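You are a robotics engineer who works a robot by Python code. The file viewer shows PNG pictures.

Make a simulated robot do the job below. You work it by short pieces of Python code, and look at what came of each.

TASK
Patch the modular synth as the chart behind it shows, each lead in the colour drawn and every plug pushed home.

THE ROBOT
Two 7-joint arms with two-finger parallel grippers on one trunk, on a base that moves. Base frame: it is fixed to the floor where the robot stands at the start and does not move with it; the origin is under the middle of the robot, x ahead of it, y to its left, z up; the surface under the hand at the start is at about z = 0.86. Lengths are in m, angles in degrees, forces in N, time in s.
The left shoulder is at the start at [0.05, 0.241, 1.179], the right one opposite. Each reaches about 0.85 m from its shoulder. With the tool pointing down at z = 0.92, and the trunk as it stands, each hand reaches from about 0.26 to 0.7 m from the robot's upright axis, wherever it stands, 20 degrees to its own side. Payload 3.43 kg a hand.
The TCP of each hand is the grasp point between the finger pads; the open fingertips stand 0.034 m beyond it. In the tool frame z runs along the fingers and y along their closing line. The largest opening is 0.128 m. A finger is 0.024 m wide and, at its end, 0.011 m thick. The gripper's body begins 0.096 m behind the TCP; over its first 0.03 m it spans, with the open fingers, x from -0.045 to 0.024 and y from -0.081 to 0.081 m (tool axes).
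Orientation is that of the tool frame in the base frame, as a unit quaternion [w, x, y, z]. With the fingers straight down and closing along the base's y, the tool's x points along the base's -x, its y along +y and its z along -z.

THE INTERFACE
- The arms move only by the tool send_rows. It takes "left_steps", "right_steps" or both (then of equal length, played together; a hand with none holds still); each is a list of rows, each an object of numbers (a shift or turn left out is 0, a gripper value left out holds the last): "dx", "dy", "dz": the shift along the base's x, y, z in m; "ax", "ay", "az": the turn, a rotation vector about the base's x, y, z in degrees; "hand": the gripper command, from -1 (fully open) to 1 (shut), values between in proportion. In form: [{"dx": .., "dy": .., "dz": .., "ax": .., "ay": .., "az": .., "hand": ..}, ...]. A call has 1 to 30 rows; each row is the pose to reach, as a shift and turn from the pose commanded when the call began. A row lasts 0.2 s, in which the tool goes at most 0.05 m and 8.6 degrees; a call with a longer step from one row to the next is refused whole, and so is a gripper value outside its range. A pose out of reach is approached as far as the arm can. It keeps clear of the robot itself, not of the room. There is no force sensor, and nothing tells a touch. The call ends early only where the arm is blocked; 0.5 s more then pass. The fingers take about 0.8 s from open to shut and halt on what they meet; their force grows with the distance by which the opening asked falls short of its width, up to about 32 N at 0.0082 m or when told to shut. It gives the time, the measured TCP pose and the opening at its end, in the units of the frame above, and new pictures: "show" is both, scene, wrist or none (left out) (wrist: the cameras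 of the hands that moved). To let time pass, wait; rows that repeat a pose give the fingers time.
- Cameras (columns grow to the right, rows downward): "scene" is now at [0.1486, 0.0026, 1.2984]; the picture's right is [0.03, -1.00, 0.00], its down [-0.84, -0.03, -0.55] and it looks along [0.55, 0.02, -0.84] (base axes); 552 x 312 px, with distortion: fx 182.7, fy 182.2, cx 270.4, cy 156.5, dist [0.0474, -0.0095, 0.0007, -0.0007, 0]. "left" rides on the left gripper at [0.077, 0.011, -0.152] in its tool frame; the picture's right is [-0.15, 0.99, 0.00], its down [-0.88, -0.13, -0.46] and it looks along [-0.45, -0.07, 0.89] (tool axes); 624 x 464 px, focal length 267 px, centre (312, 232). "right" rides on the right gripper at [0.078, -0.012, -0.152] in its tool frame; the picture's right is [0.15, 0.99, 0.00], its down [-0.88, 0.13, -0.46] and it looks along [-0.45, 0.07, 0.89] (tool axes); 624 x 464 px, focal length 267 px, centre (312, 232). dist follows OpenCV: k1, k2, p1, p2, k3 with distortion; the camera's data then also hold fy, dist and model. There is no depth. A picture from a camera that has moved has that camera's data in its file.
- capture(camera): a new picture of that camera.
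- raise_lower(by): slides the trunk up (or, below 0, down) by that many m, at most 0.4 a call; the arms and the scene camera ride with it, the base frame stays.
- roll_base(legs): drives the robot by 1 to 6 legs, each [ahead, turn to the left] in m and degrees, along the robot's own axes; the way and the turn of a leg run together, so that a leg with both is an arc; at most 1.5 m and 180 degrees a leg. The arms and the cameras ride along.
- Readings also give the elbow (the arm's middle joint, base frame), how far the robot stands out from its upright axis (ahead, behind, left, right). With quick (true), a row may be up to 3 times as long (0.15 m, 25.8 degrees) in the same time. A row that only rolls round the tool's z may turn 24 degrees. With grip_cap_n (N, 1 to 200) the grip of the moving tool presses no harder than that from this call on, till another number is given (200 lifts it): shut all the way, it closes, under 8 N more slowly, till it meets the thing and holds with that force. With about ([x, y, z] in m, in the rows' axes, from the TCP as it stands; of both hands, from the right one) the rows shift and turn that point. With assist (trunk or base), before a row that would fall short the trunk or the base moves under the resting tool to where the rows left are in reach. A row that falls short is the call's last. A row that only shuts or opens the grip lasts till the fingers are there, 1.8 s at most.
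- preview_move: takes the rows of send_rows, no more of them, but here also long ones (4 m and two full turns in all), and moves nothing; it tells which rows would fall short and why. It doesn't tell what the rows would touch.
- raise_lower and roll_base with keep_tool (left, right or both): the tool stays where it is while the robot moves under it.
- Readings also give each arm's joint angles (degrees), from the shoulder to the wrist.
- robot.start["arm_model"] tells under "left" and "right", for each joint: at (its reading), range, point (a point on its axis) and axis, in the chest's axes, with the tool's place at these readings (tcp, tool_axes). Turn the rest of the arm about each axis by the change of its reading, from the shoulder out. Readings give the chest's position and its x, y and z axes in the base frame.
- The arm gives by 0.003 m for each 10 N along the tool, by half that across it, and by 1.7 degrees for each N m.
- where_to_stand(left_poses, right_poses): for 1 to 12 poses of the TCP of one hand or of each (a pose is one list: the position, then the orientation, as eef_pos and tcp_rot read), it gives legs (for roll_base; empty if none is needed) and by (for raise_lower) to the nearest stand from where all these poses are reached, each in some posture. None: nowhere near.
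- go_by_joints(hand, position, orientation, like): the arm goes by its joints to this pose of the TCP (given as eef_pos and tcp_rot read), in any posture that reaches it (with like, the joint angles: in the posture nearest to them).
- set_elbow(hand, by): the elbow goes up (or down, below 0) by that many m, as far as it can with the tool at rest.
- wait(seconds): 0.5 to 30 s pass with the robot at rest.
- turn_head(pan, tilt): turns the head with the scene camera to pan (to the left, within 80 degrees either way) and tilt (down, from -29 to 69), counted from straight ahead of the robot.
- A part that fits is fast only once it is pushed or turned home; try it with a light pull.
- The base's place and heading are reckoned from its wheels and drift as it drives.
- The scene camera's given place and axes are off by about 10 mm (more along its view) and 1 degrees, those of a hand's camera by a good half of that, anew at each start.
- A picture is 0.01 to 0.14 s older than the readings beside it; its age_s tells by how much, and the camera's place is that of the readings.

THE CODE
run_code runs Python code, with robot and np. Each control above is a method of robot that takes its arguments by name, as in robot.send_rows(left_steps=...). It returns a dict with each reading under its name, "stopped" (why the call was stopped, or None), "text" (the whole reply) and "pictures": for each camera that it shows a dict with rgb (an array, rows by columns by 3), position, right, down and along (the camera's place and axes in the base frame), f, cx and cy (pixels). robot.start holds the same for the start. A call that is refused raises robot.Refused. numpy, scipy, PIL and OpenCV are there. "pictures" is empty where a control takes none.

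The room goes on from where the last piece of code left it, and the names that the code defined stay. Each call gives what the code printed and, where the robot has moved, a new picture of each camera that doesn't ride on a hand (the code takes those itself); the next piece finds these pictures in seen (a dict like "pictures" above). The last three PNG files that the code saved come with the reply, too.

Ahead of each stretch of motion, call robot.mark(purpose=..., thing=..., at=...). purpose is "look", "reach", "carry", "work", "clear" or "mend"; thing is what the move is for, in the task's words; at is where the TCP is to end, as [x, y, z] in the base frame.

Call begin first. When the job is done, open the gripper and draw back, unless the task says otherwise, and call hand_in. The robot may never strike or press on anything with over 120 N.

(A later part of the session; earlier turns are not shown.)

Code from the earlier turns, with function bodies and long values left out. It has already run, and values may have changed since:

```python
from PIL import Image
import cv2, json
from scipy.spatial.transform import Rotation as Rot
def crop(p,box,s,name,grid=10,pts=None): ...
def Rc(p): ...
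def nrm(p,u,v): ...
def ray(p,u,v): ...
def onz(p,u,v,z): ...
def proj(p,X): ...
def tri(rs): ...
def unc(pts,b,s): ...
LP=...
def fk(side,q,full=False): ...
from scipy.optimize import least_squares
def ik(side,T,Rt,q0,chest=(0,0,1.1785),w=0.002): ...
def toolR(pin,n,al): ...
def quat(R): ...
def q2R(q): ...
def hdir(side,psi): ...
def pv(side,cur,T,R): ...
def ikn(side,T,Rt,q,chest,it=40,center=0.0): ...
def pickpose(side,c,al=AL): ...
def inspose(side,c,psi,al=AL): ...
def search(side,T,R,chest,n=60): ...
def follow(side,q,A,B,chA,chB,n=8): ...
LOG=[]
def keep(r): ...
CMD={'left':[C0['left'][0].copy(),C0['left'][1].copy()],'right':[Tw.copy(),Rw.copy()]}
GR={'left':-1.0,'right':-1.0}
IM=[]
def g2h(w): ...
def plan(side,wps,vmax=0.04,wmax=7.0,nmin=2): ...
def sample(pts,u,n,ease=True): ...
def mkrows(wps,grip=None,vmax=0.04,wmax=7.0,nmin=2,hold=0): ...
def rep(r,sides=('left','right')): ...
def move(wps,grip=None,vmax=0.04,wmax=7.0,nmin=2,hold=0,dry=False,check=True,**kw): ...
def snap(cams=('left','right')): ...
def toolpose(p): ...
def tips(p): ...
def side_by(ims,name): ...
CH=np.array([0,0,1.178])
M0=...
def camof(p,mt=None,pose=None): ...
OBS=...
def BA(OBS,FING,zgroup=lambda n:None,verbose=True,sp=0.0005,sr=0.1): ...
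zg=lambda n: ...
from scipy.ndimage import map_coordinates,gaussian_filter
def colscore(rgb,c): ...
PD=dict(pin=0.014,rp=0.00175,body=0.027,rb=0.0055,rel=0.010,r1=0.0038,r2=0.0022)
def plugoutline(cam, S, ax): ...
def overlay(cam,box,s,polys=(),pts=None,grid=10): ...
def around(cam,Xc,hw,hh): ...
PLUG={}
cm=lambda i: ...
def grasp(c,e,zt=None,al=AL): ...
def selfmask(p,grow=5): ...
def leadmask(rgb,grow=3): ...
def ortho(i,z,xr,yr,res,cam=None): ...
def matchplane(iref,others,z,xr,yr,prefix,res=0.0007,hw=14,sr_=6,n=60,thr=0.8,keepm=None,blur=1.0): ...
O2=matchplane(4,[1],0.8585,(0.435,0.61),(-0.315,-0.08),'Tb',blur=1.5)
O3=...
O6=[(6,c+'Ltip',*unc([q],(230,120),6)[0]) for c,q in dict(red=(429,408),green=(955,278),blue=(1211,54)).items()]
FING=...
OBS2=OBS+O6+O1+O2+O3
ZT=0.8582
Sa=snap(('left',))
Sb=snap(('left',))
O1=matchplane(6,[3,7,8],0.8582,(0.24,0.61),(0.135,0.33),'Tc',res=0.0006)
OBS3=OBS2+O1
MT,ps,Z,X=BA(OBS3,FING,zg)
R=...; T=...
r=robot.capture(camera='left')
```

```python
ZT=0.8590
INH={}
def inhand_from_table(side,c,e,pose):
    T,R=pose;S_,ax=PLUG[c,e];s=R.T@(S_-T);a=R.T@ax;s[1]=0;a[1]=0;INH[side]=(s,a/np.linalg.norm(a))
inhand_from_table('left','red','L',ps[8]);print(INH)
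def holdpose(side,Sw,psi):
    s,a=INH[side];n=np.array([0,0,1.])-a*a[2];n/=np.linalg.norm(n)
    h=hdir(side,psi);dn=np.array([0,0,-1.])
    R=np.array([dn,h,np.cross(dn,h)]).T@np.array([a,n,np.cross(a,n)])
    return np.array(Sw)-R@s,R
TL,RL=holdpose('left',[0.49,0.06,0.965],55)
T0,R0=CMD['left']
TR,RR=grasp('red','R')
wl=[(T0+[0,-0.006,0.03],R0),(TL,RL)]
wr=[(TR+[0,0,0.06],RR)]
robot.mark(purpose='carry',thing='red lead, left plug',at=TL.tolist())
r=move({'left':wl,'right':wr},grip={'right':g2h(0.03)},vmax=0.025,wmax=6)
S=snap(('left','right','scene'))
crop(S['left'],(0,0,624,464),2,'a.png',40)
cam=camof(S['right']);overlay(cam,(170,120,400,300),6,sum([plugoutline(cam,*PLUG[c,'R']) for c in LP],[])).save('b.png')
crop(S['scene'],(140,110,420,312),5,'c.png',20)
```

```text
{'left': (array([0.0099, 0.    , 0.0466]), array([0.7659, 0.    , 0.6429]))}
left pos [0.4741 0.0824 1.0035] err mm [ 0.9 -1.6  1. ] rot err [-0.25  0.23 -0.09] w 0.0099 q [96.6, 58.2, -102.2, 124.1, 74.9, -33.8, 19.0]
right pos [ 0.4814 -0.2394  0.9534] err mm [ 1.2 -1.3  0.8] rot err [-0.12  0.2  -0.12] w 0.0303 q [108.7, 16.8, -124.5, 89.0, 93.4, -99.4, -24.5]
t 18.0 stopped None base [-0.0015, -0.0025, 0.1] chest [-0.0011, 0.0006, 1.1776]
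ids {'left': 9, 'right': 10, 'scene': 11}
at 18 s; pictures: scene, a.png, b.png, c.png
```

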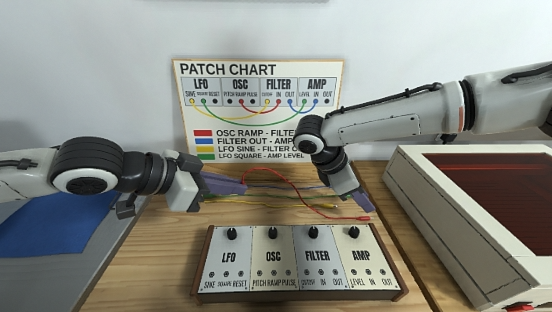

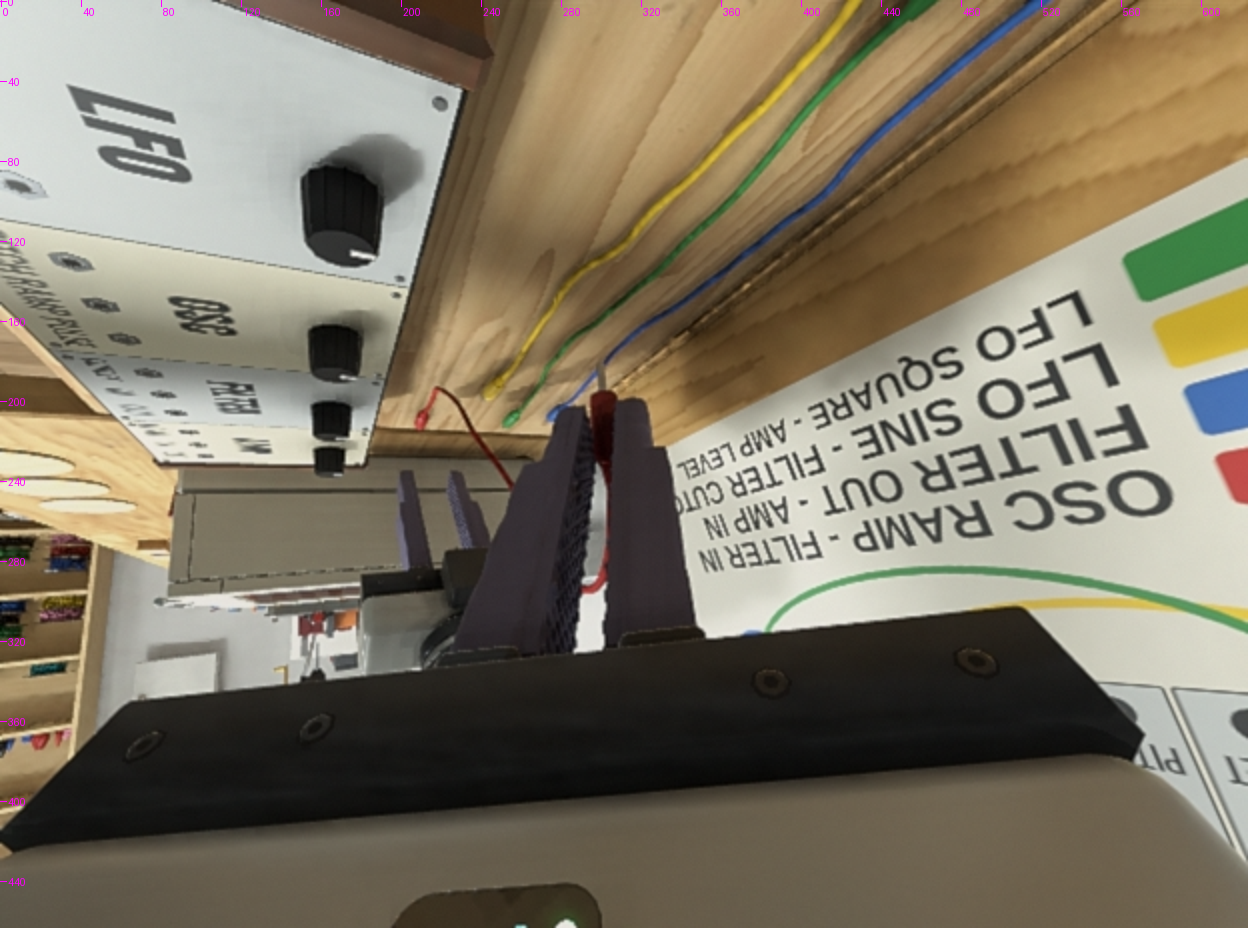

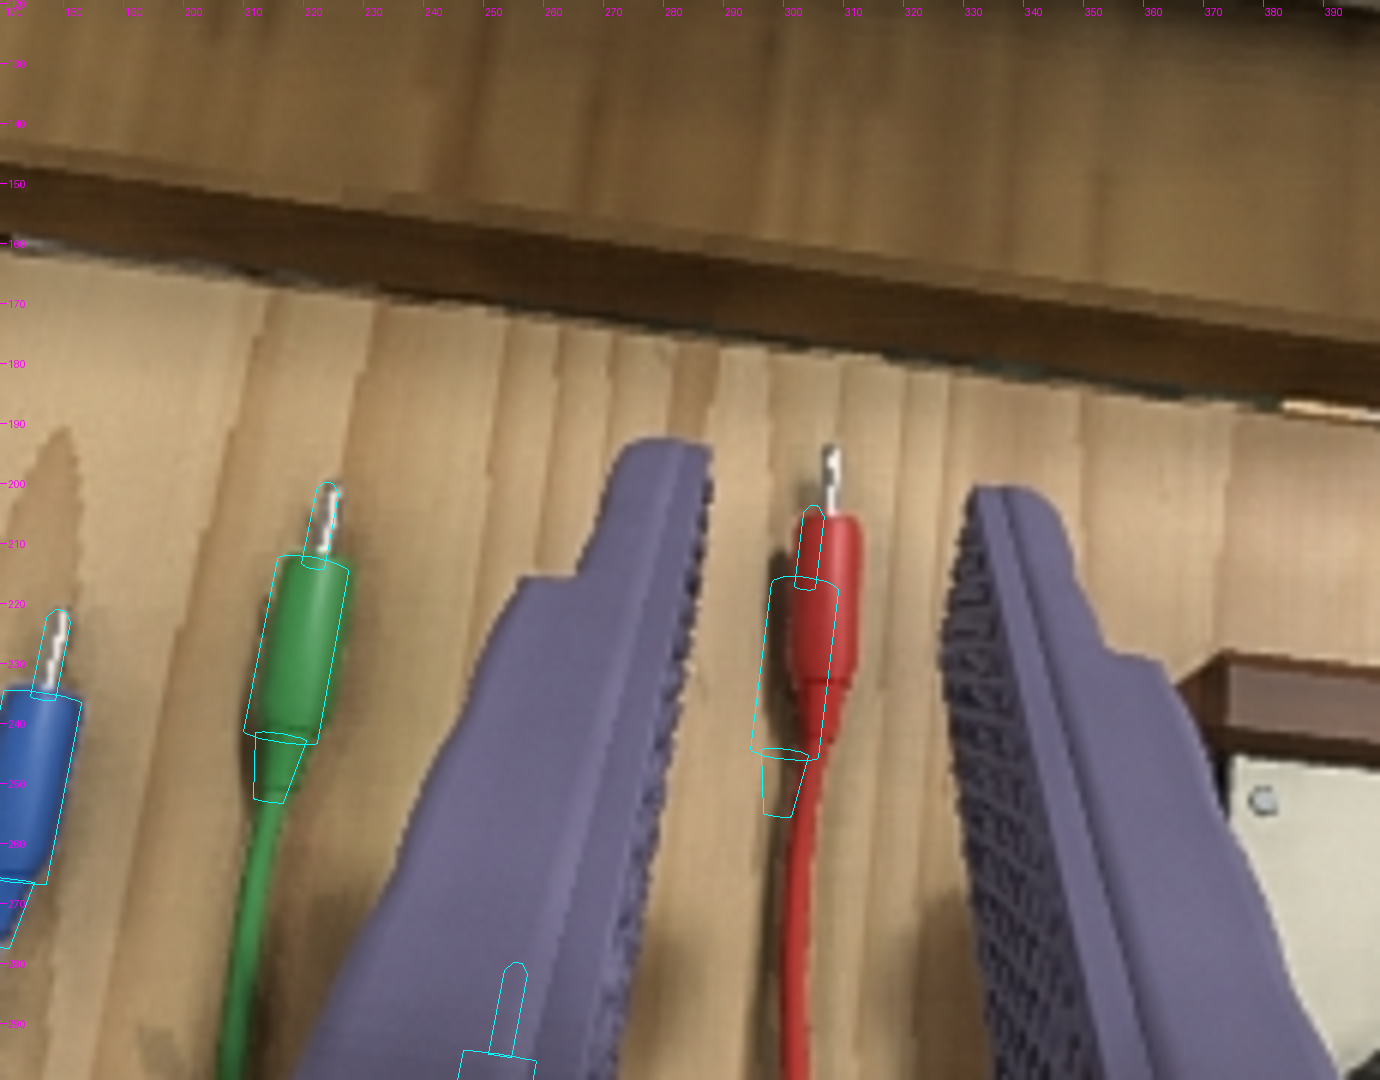

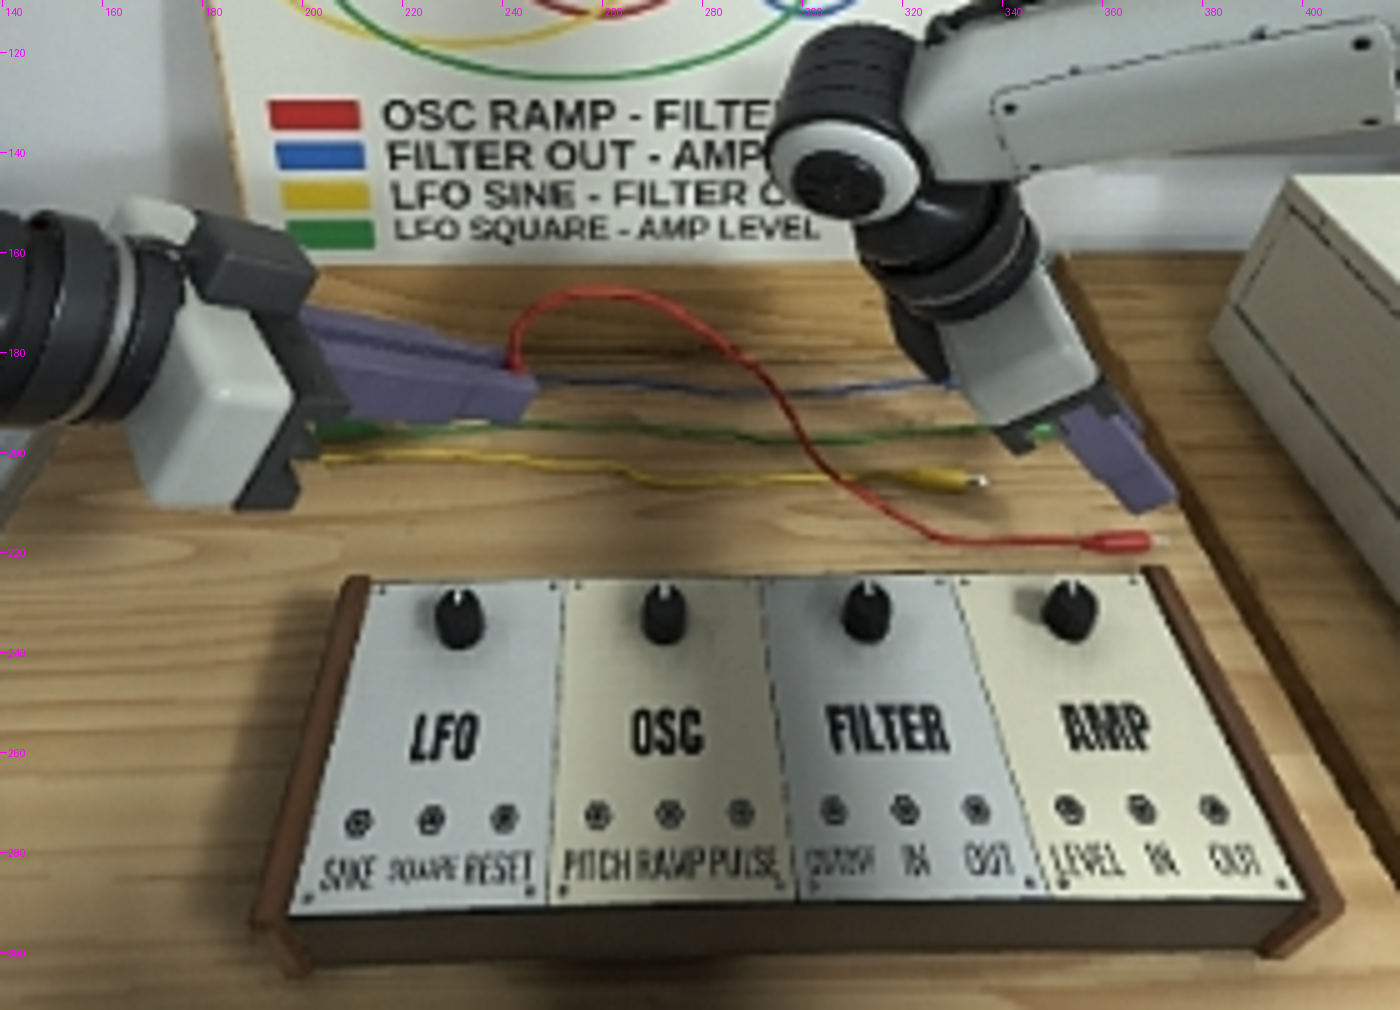

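```python
def bestpose(p):
    T,R=toolpose(p);Tc,Rc_=p['cmd']
    return (T+Tc)/2,Rot.from_matrix([R,Rc_]).mean().as_matrix()
def showdev(r,sides=('left','right')):
    for s in sides:
        T,R=fk(s,r[s+'_joint angles']);T=T+CH
        print('  ',s,'FK-CMD mm',((T-CMD[s][0])*1e3).round(1),'deg',np.degrees(Rot.from_matrix(R@CMD[s][1].T).as_rotvec()).round(2),r['trunk travel left (down, up)'])
showdev(LOG[-1])
def setplug(c,e,i,q,b,s):
    cam=camof(IM[i],MT,bestpose(IM[i]));W=np.array([onz(cam,*u,0.864) for u in unc(q,b,s)])
    ax=W[0]-W[-1];ax/=np.linalg.norm(ax);m=W.mean(0);tip=m+ax*((W[0]-m)@ax)
    PLUG[c,e]=(tip-ax*PD['pin'],ax);print(c,e,PLUG[c,e],((tip-W)@ax*1000).round(1),(np.cross(ax,W-tip)[:,2]*1000).round(1))
setplug('red','R',10,[(833,443),(829,515),(823,682),(818,745)],(170,120),6)
T,R=grasp('red','R')
robot.mark(purpose='reach',thing='red lead, right plug',at=T.tolist())
r=move({'right':[(T+[0,0,0.02],R),(T,R)]},grip={'right':g2h(0.028)},vmax=0.016);showdev(r,['right'])
Sa=snap(('right',));cam=camof(Sa['right'],MT,toolpose(Sa['right']))
overlay(cam,(255,160,365,270),8,plugoutline(cam,*PLUG['red','R'])).save('a.png')
```

```text
left FK-CMD mm [ 0.4 -1.   1.6] deg [-0.25  0.19 -0.02] [-0.35, 0.051]
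   right FK-CMD mm [0.7 0.4 0.9] deg [-0.13  0.13 -0.1 ] [-0.35, 0.051]
red R (array([ 0.4768, -0.285 ,  0.864 ]), array([ 0.0467, -0.9989,  0.    ])) [ 0.  12.8 41.3 51.7] [ 0.1  0.1 -0.2  0.1]
right pos [ 0.4758 -0.2499  0.8949] err mm [ 0.7 -0.2  2.3] rot err [-0.31  0.01 -0.01] w 0.0283 q [102.9, 17.4, -128.1, 91.1, 86.8, -93.3, -22.5]
t 19.5 stopped None base [-0.0015, -0.0025, 0.1] chest [0.0008, 0.0, 1.1794]
   right FK-CMD mm [ 0.7 -0.1 -1.2] deg [-0.32 -0.01 -0.18] [-0.35, 0.051]
ids {'right': 12}
at 20 s; pictures: scene, a.png
```

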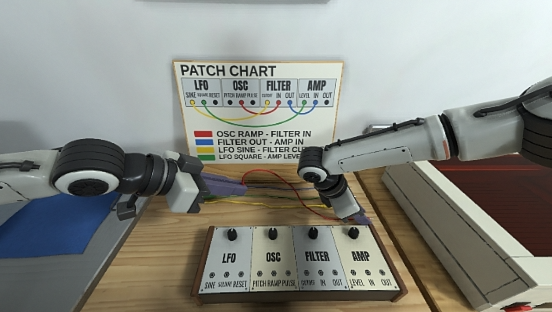

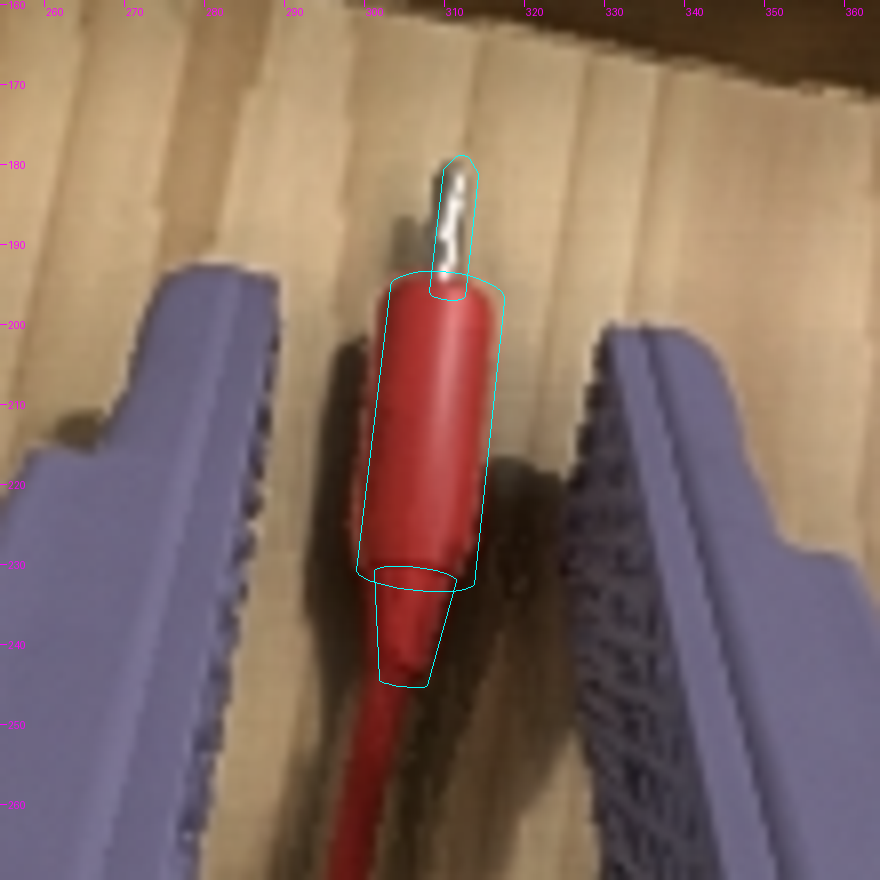

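```python
r=keep(robot.send_rows(right_steps=[{'hand':1.0}]));GR['right']=1.0;rep(r,['right']);showdev(r);print(r['chest axes'])
Sb=snap(('right','left'))
inhand_from_table('right','red','R',CMD['right']);print(INH)
def inh_overlay(p,box=None,s=9):
    side=p['cam'];cam=camof(p,MT,(np.zeros(3),np.eye(3)))
    return overlay(cam,box or ((270,170,335,260) if side=='left' else (275,168,340,258)),s,plugoutline(cam,*INH[side]))
side_by([inh_overlay(Sb['left']),inh_overlay(Sb['right'])],'a.png')
```

```text
right pos [ 0.4761 -0.2496  0.895 ] err mm [1.  0.1 2.4] rot err [ 0.13  0.05 -0.19] w 0.0098 q [103.0, 17.7, -128.0, 91.3, 86.8, -93.0, -22.6]
t 20.5 stopped None base [-0.0015, -0.0025, 0.1] chest [0.001, 0.0, 1.1793]
   left FK-CMD mm [-0.1 -1.6 -1.6] deg [-0.2   0.14 -0.14] [-0.35, 0.051]
   right FK-CMD mm [ 0.9 -0.1 -1.3] deg [ 0.12 -0.04 -0.14] [-0.35, 0.051]
[[1.0, 0.0, 0.0002], [0.0, 1.0, -0.0002], [-0.0002, 0.0002, 1.0]]
ids {'right': 13, 'left': 14}
{'left': (array([0.0099, 0.    , 0.0466]), array([0.7659, 0.    , 0.6429])), 'right': (array([0.0086, 0.    , 0.0446]), array([0.766 , 0.    , 0.6428]))}
at 21 s; pictures: scene, a.png
```

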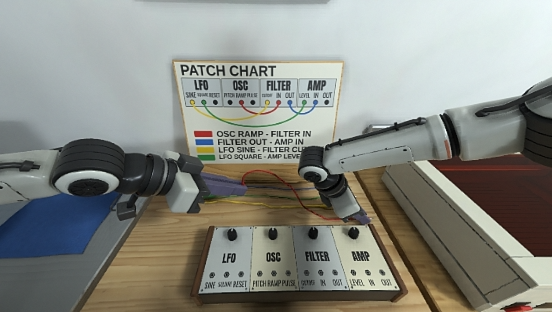

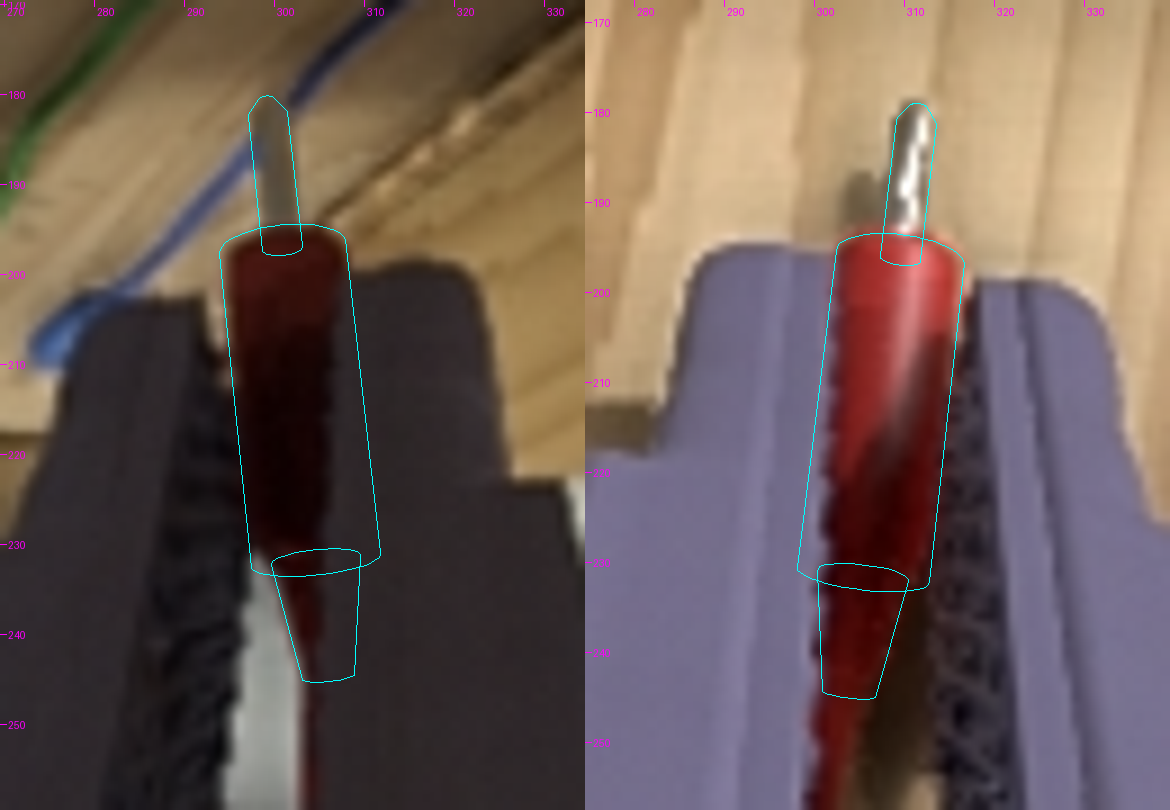

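```python
JK={i:np.array([0.3221+0.002*((0.092*((i-1)//3)+0.028*((i-1)%3))/0.332),0.1076-0.092*((i-1)//3)-0.028*((i-1)%3),0.9163]) for i in range(1,13)}
def lean(side,Sw,psi,deg):
    T,R=holdpose(side,Sw,psi);R=Rot.from_rotvec([0,np.radians(deg),0]).as_matrix()@R
    return np.array(Sw)-R@INH[side][0],R
T0,R0=CMD['right']
wl=[lean('left',[0.50,0.0,1.0],45,22)];wr=[(T0+[0,0.006,0.03],R0),lean('right',[0.50,-0.12,1.0],45,22)]
robot.mark(purpose='carry',thing='red lead',at=wr[-1][0].tolist())
r=move({'left':wl,'right':wr},vmax=0.025,wmax=6);showdev(r)
S=snap(('left','right','scene'))
crop(S['scene'],(140,60,420,312),4,'c.png',20)
side_by([crop(S['left'],(0,0,624,400),1,None,0),crop(S['right'],(0,0,624,400),1,None,0)],'a.png')
```

```text
left pos [0.4951 0.0213 1.0436] err mm [0.2 0.6 1. ] rot err [-0.29  0.1   0.25] w 0.0099 q [103.4, 38.5, -97.5, 106.6, 97.9, -50.8, 30.2]
right pos [ 0.4959 -0.1399  1.0402] err mm [ 1.4  0.3 -0.1] rot err [0.12 0.31 0.17] w 0.0098 q [108.5, 56.4, -104.4, 108.6, 110.7, -52.3, 8.6]
t 24.8 stopped None base [-0.0015, -0.0025, 0.1] chest [0.0, 0.0004, 1.1823]
   left FK-CMD mm [ 0.2  0.6 -3.4] deg [-0.22 -0.02  0.17] [-0.35, 0.051]
   right FK-CMD mm [ 0.4 -0.1 -3.6] deg [0.08 0.31 0.27] [-0.35, 0.051]
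ids {'left': 15, 'right': 16, 'scene': 17}
at 25 s; pictures: scene, c.png, a.png
```

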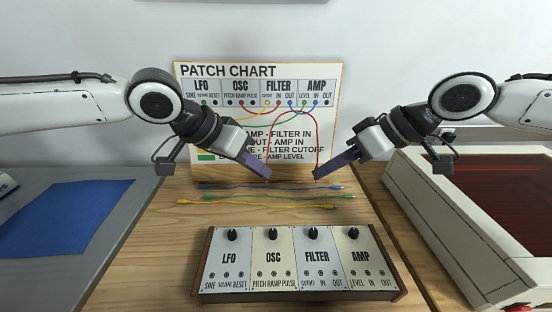

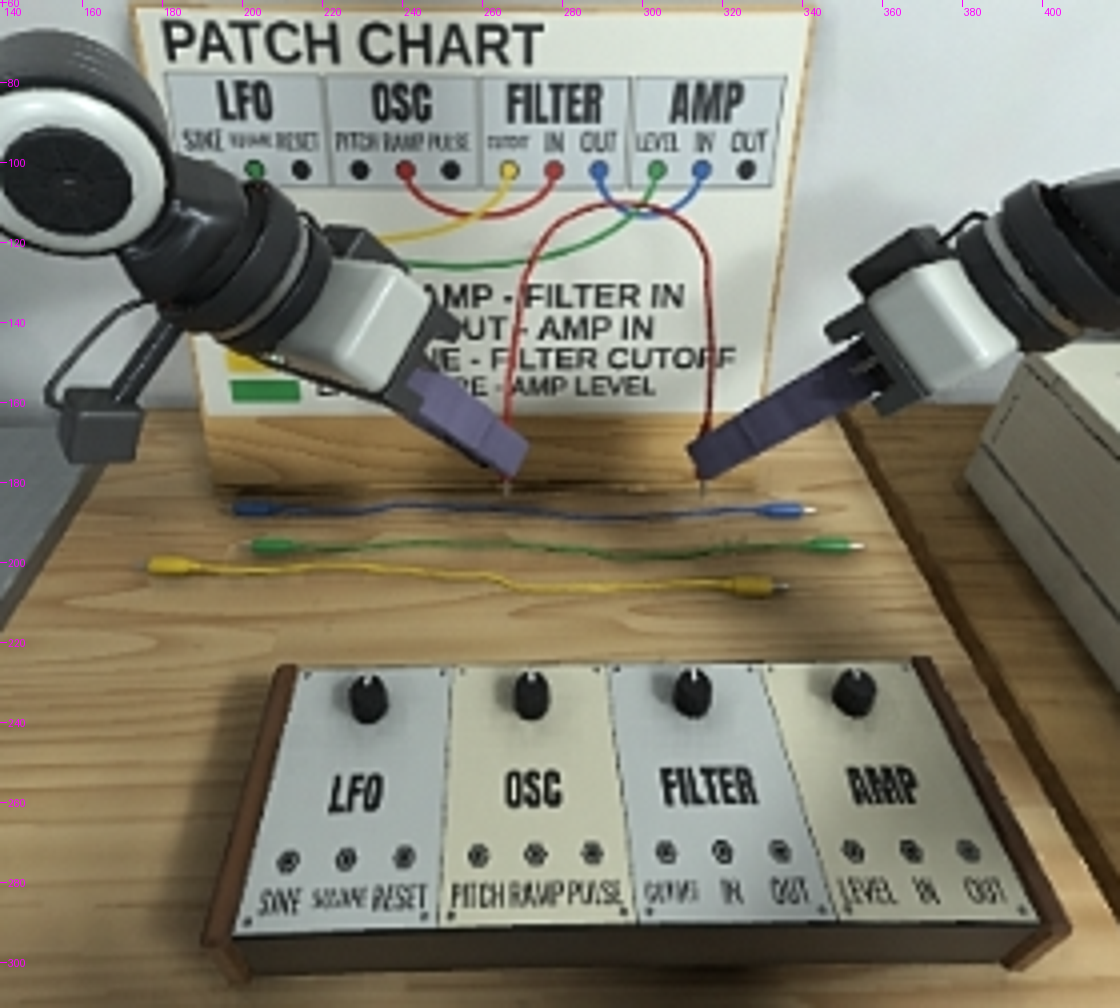

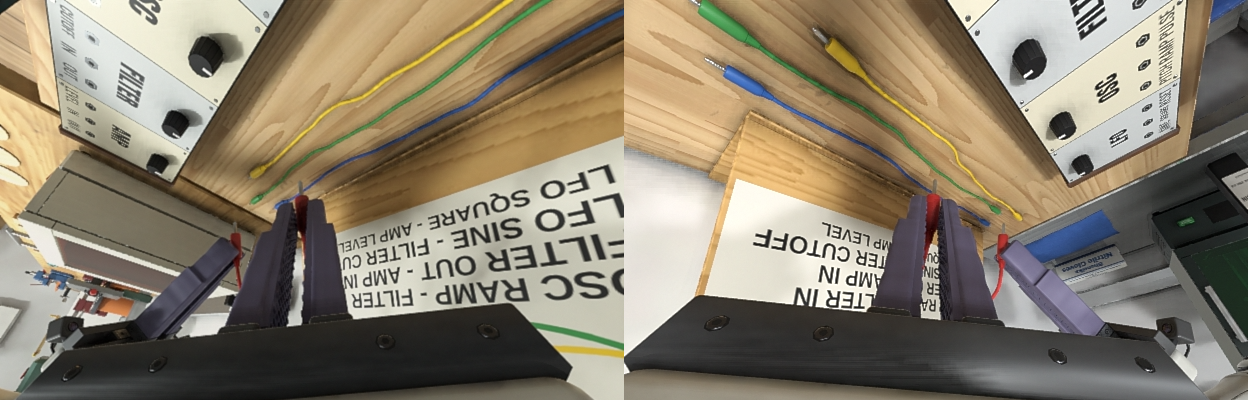

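```python
crop(IM[16],(380,0,624,400),3,'a.png',20)
crop(IM[15],(0,100,240,400),4,'b.png',20)
print(LOG[-1]['left_elbow'],LOG[-1]['right_elbow'],LOG[-1]['stands out'])
c16=camof(IM[16])
for uv in [(570,300),(560,215),(590,190),(620,330),(620,250),(545,235),(600,160)]:
    o,d=ray(c16,*uv);print(uv,[(o+d*(y-o[1])/d[1]).round(2) for y in (0.4,0.5,0.6,0.8)])
```

```text
[0.3, 0.4218, 1.2397] [0.2306, -0.4885, 1.2365] [0.53, 0.28, 0.48, 0.556]
(570, 300) [array([0.35, 0.4 , 1.1 ]), array([0.34, 0.5 , 1.09]), array([0.33, 0.6 , 1.09]), array([0.31, 0.8 , 1.08])]
(560, 215) [array([0.29, 0.4 , 0.95]), array([0.27, 0.5 , 0.92]), array([0.26, 0.6 , 0.9 ]), array([0.22, 0.8 , 0.85])]
(590, 190) [array([0.23, 0.4 , 0.93]), array([0.21, 0.5 , 0.9 ]), array([0.18, 0.6 , 0.87]), array([0.13, 0.8 , 0.81])]
(620, 330) [array([0.31, 0.4 , 1.16]), array([0.3 , 0.5 , 1.16]), array([0.29, 0.6 , 1.17]), array([0.26, 0.8 , 1.18])]
(620, 250) [array([0.25, 0.4 , 1.04]), array([0.23, 0.5 , 1.03]), array([0.21, 0.6 , 1.02]), array([0.16, 0.8 , 0.99])]
(545, 235) [array([0.33, 0.4 , 0.98]), array([0.32, 0.5 , 0.95]), array([0.3 , 0.6 , 0.93]), array([0.28, 0.8 , 0.89])]
(600, 160) [array([0.2 , 0.4 , 0.88]), array([0.16, 0.5 , 0.85]), array([0.13, 0.6 , 0.81]), array([0.07, 0.8 , 0.74])]
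at 25 s; pictures: a.png, b.png
```

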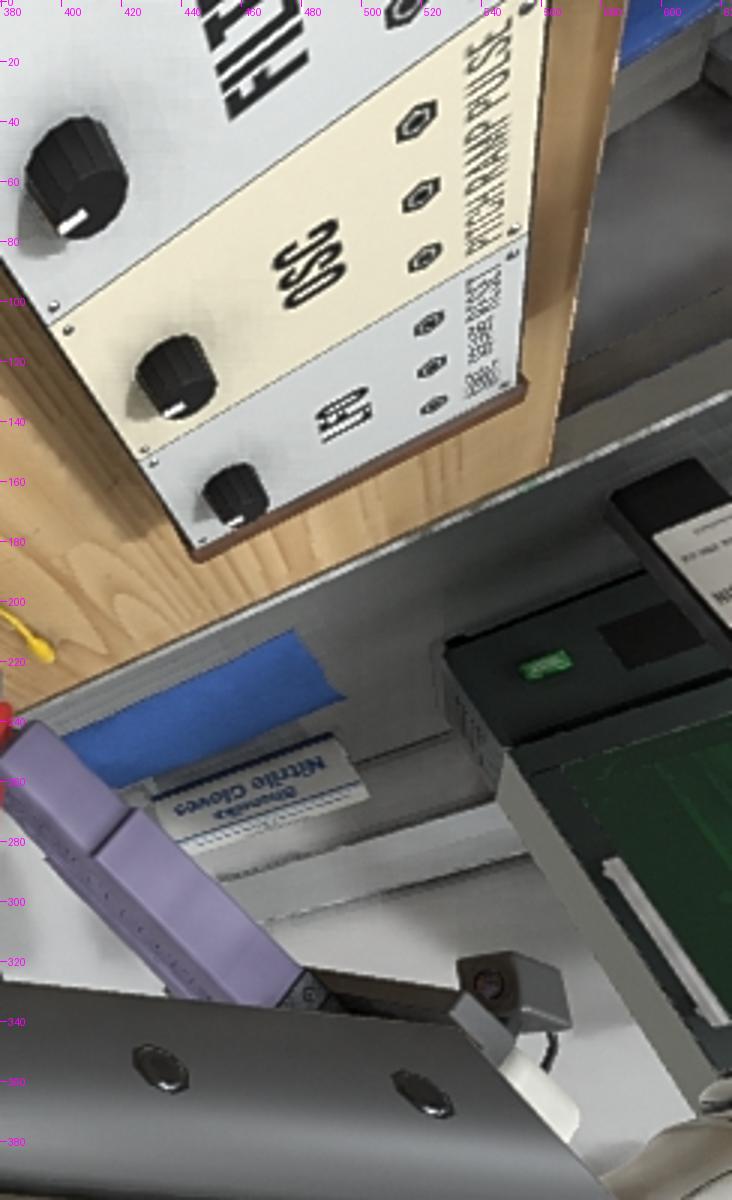

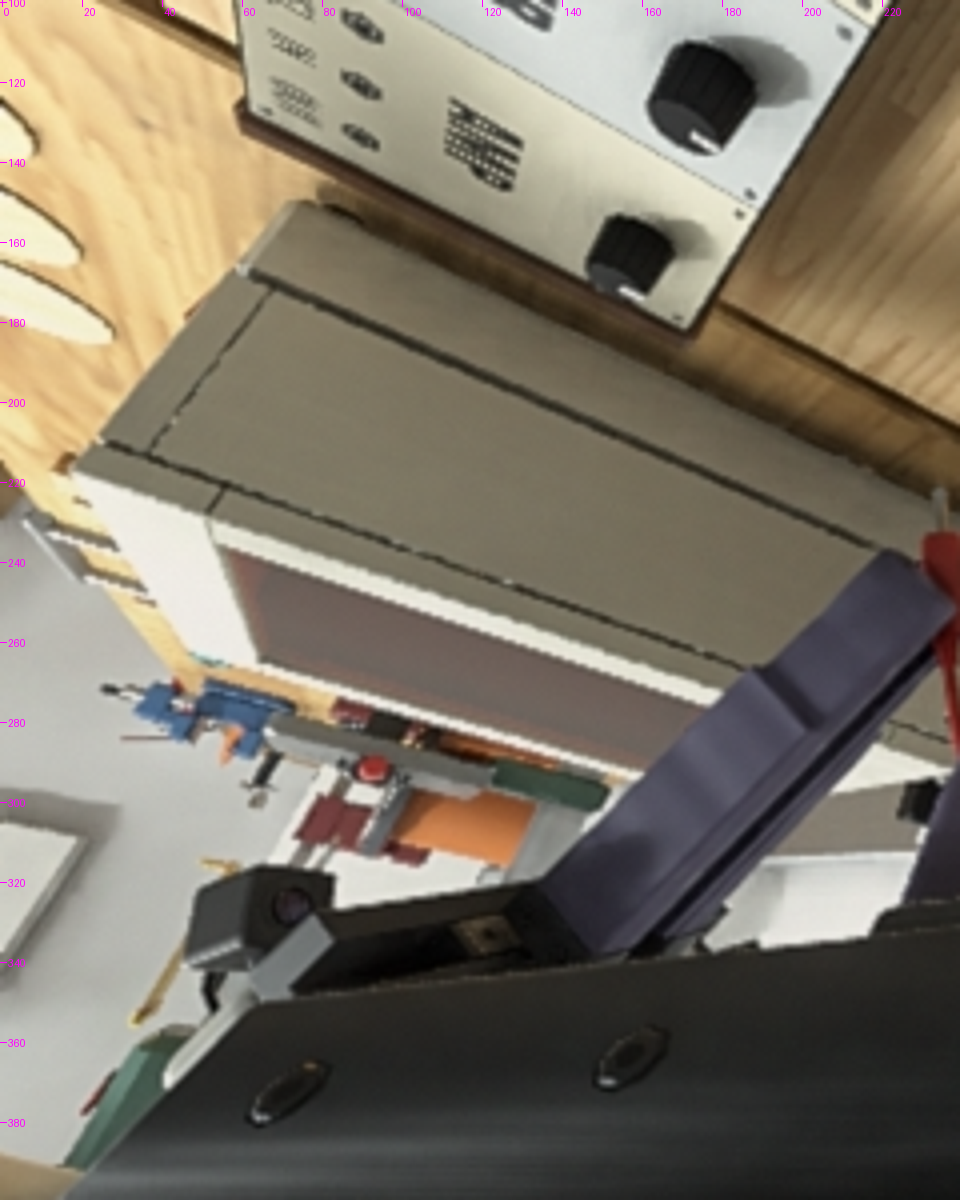

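```python
BASE=[np.zeros(2),0.0]
def roll(d):
    b0=np.array(LOG[-1]['robot x, y, heading'])
    r=keep(robot.roll_base(legs=[[d,0]]));b1=np.array(r['robot x, y, heading']);print(r['text'])
    Rz=Rot.from_rotvec([0,0,np.radians(b1[2]-b0[2])]).as_matrix()
    for s in CMD:
        CMD[s][0]=Rz@(CMD[s][0]-np.r_[b0[:2],0])+np.r_[b1[:2],0];CMD[s][1]=Rz@CMD[s][1]
    rep(r);return r
robot.mark(purpose='carry',thing='red lead',at=(CMD['right'][0]-[0.2,0,0]).tolist())
r=roll(-0.2)
S=snap(('left','right','scene'))
side_by([crop(S['left'],(0,0,624,400),1,None,0),crop(S['right'],(0,0,624,400),1,None,0)],'a.png')
```

```text
time: 26.6
left_eef_pos: [0.2957, 0.022, 1.0439]
left_tcp_rot: [0.226, 0.307, 0.896, -0.226]
left_grip_width: 0.0099
left_joint angles: [103.5, 38.6, -97.5, 106.7, 97.9, -50.8, 30.3]
left_elbow: [0.1007, 0.42, 1.2389]
right_eef_pos: [0.2959, -0.139, 1.0394]
right_tcp_rot: [0.224, -0.309, 0.896, 0.225]
right_grip_width: 0.0098
right_joint angles: [108.6, 56.6, -104.6, 109.2, 109.8, -51.8, 9.6]
right_elbow: [0.0295, -0.4885, 1.237]
trunk travel left (down, up): [-0.352, 0.049]
robot x, y, heading: [-0.2012, -0.0007, 0.2]
stands out: [0.529, 0.28, 0.48, 0.556]
chest position: [-0.1999, -0.0003, 1.1817]
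chest axes: [[1.0, 0.0013, 0.0003], [-0.0013, 1.0, 0.0], [-0.0003, 0.0, 1.0]]
head pan, tilt: [-0.1, 37.1]
left pos [0.2957 0.022  1.0439] err mm [ 0.6 -1.4  1.3] rot err [-0.28 -0.17  0.19] w 0.0099 q [103.5, 38.6, -97.5, 106.7, 97.9, -50.8, 30.3]
right pos [ 0.2959 -0.139   1.0394] err mm [ 0.9 -1.4 -0.9] rot err [ 0.05 -0.04 -0.16] w 0.0098 q [108.6, 56.6, -104.6, 109.2, 109.8, -51.8, 9.6]
t 26.6 stopped None base [-0.2012, -0.0007, 0.2] chest [-0.1999, -0.0003, 1.1817]
ids {'left': 18, 'right': 19, 'scene': 20}
at 27 s; pictures: scene, a.png
```

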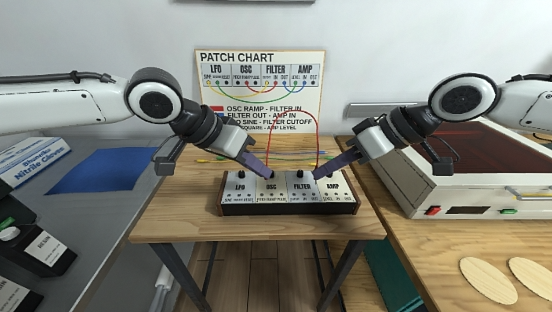

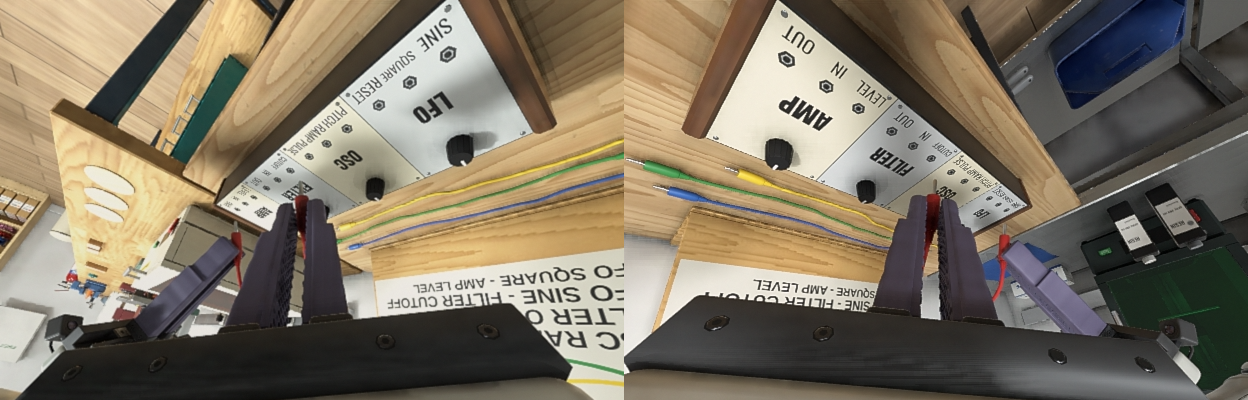

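```python
def orthoRGB(cam,z,xr,yr,res):
    xs=np.arange(xr[1],xr[0],-res);ys=np.arange(yr[1],yr[0],-res)
    G=np.stack([*np.meshgrid(xs,ys,indexing='ij'),np.full((len(xs),len(ys)),z)],-1).reshape(-1,3)
    uv=proj(cam,G).reshape(len(xs),len(ys),2).astype(np.float32)
    return cv2.remap(cam['rgb'],uv[...,0],uv[...,1],cv2.INTER_CUBIC)
ims=[orthoRGB(camof(IM[i]),0.9163,(0.285,0.44),(-0.26,0.145),0.0003) for i in (18,19)]
Image.fromarray(np.vstack(ims)).save('a.png')
side_by([crop(IM[18],(330,20,480,140),5,None,20),crop(IM[19],(130,20,280,140),5,None,20)],'b.png')
```

```text
at 27 s; pictures: a.png, b.png
```

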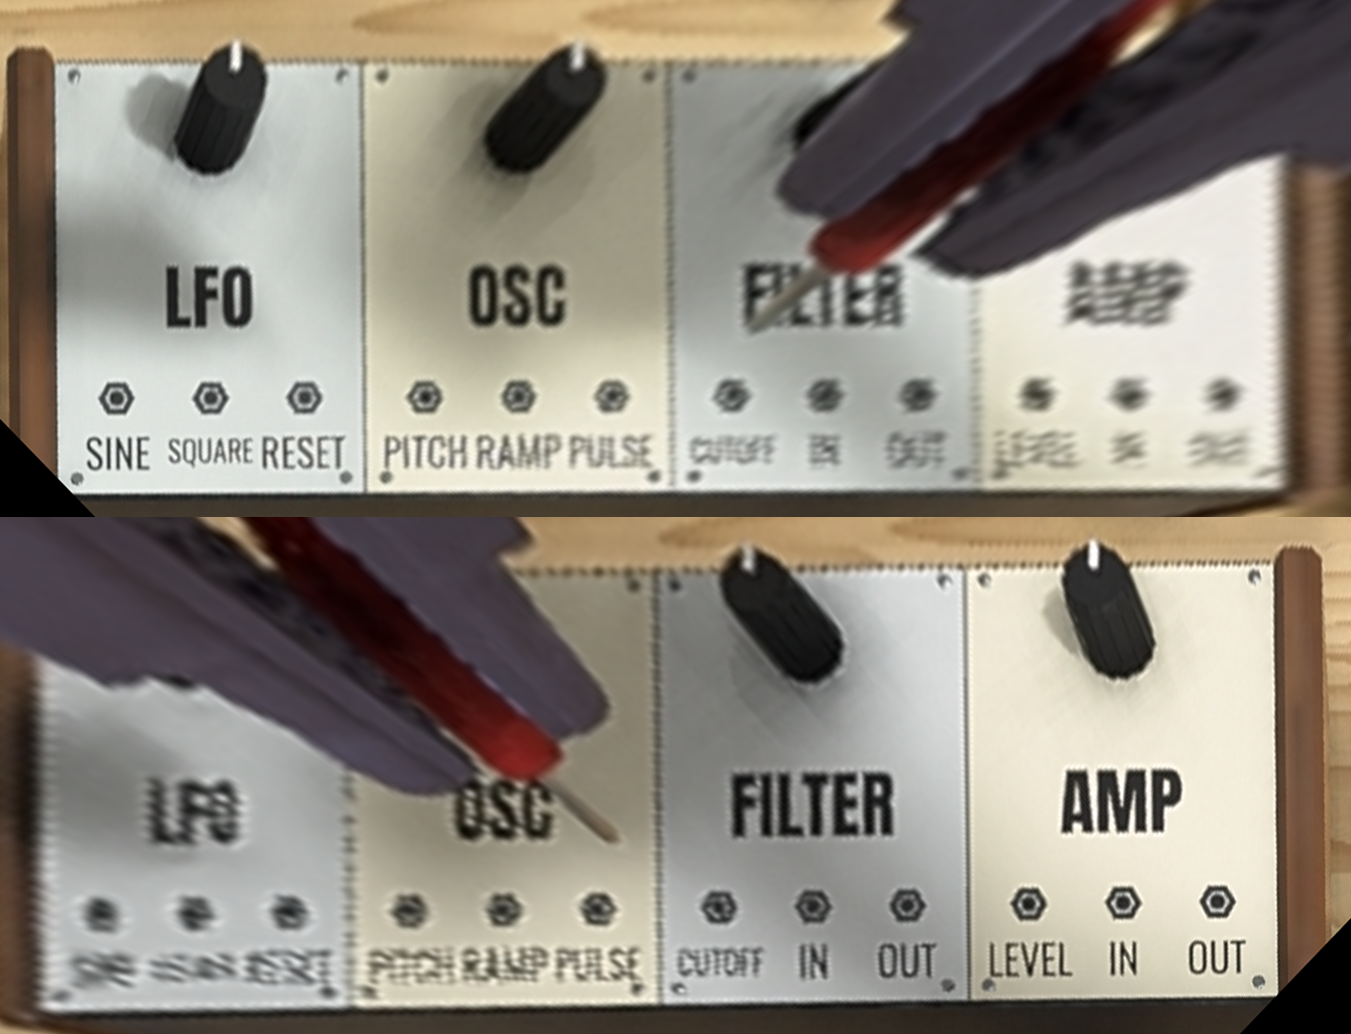

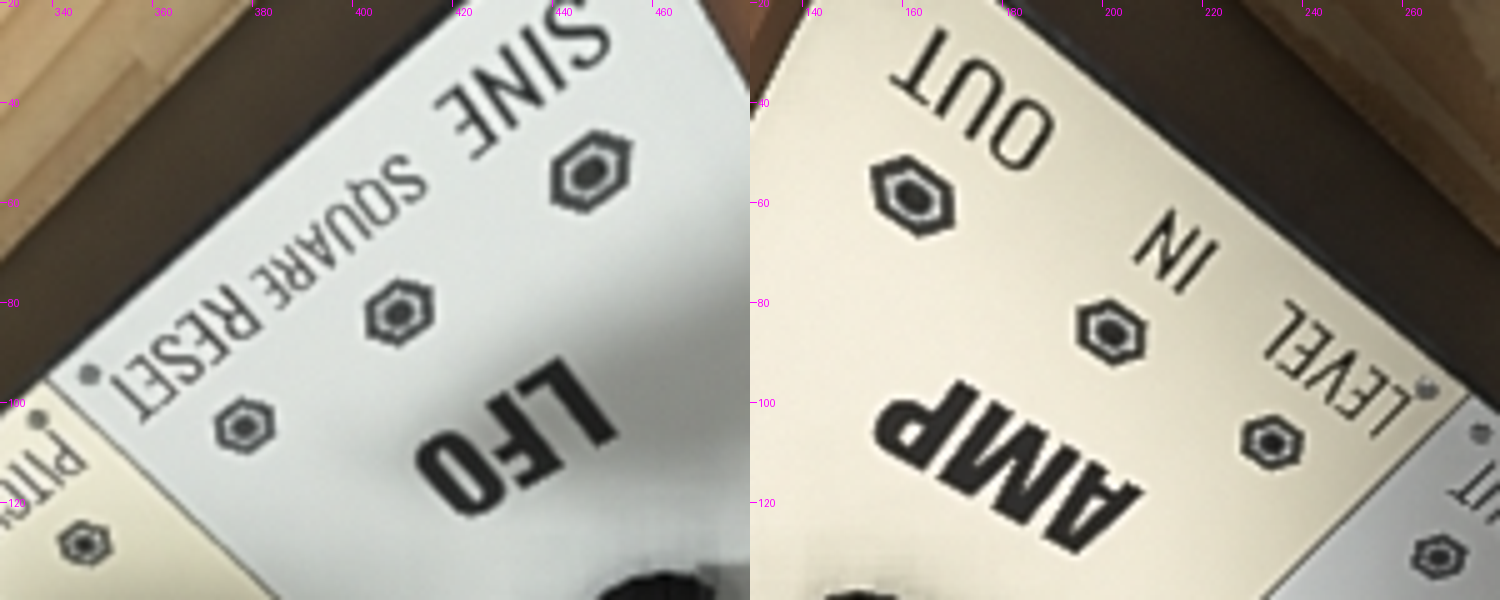

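```python
ZP=0.9163
def albedo(rgb,k=15):
    g=cv2.cvtColor(rgb,cv2.COLOR_RGB2GRAY).astype(np.float32)+2
    bg=cv2.morphologyEx(cv2.GaussianBlur(g,(0,0),0.8),cv2.MORPH_CLOSE,cv2.getStructuringElement(cv2.MORPH_ELLIPSE,(k,k)))
    bg=cv2.GaussianBlur(bg,(0,0),1.5);return 1-g/bg,bg
def pert(cam,x,piv):
    R=Rot.from_rotvec(np.radians(x[3:6])).as_matrix();c=dict(cam)
    c['position']=piv+R@(cam['position']-piv)+x[:3]*.001
    for k in('right','down','along'):c[k]=R@cam[k]
    return c
def jackcent(cam,js,D=None):
    D=albedo(cam['rgb'])[0] if D is None else D;g=np.arange(-.008,.00801,.00025);a,b=np.meshgrid(g,g,indexing='ij');wt=np.clip((.0078-np.hypot(a,b))/.001,0,1);out={}
    for j in js:
        c=JK[j].copy()
        for it in range(8):
            uv=proj(cam,np.c_[c[0]+a.ravel(),c[1]+b.ravel(),np.full(a.size,ZP)])
            d=np.clip(map_coordinates(D,[uv[:,1],uv[:,0]],order=1).reshape(a.shape)-.04,0,1)*wt
            c[:2]+=np.array([(d*a).sum(),(d*b).sum()])/d.sum()
        out[j]=proj(cam,c)[0]
    return out
def pnp(cam,Xs,uv,sp=3,sr=(.15,.15,.4)):
    piv=cam['position']
    f=lambda x:np.r_[(proj(pert(cam,x,piv),Xs)-uv).ravel()/.2,x/np.r_[sp,sp,1.0,sr]]
    s=least_squares(f,np.zeros(6),loss='soft_l1');print('pnp',s.x.round(2),'rms',np.sqrt(np.mean(s.fun[:-6]**2)).round(2)*.2);return pert(cam,s.x,piv)
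CAM={}
for i,js in((0,range(1,13)),(1,range(1,13)),(18,range(1,11)),(19,range(3,13))):
    cam=cm(i) if i<2 else camof(IM[i])
    for it in range(2):
        jc=jackcent(cam,js);c2=pnp(cm(i) if i<2 else camof(IM[i]),np.array([JK[j] for j in jc]),np.array(list(jc.values())));cam=c2
    CAM[i]=cam
RES=0.00025;XR=(0.29,0.432);YR=(-0.248,0.132)
gx=np.arange(*XR,RES);gy=np.arange(*YR,RES);GG=np.stack([*np.meshgrid(gx,gy,indexing='ij'),np.full((len(gx),len(gy)),ZP)],-1)
def toortho(cam,img):
    uv=proj(cam,GG.reshape(-1,3)).reshape(len(gx),len(gy),2).astype(np.float32);return cv2.remap(img,uv[...,0],uv[...,1],cv2.INTER_CUBIC)
O={i:toortho(CAM[i],albedo(IM[i]['rgb'])[0]) for i in CAM}
v=lambda a:(255*np.clip(1-a,0,1)).astype(np.uint8)[::-1,::-1]
Image.fromarray(np.vstack([np.dstack([v(O[0]),v(O[18]),v(O[18])]),np.dstack([v(O[1]),v(O[19]),v(O[19])])])).save('a.png')
```

```text
pnp [-0.08 -0.38 -0.33  0.01  0.01  0.01] rms 0.094
pnp [-0.08 -0.38 -0.33  0.01  0.01  0.01] rms 0.094
pnp [-0.04 -0.19 -0.22  0.02  0.01 -0.01] rms 0.048
pnp [-0.04 -0.19 -0.22  0.02  0.01 -0.01] rms 0.048
pnp [ 2.22 -2.23 -1.31 -0.16  0.02  0.02] rms 0.074
pnp [ 2.22 -2.23 -1.31 -0.16  0.02  0.02] rms 0.074
pnp [ 0.46 -3.27 -1.91  0.01  0.04 -0.33] rms 0.046000000000000006
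pnp [ 0.46 -3.27 -1.9   0.01  0.04 -0.33] rms 0.046000000000000006
at 27 s; pictures: a.png
```

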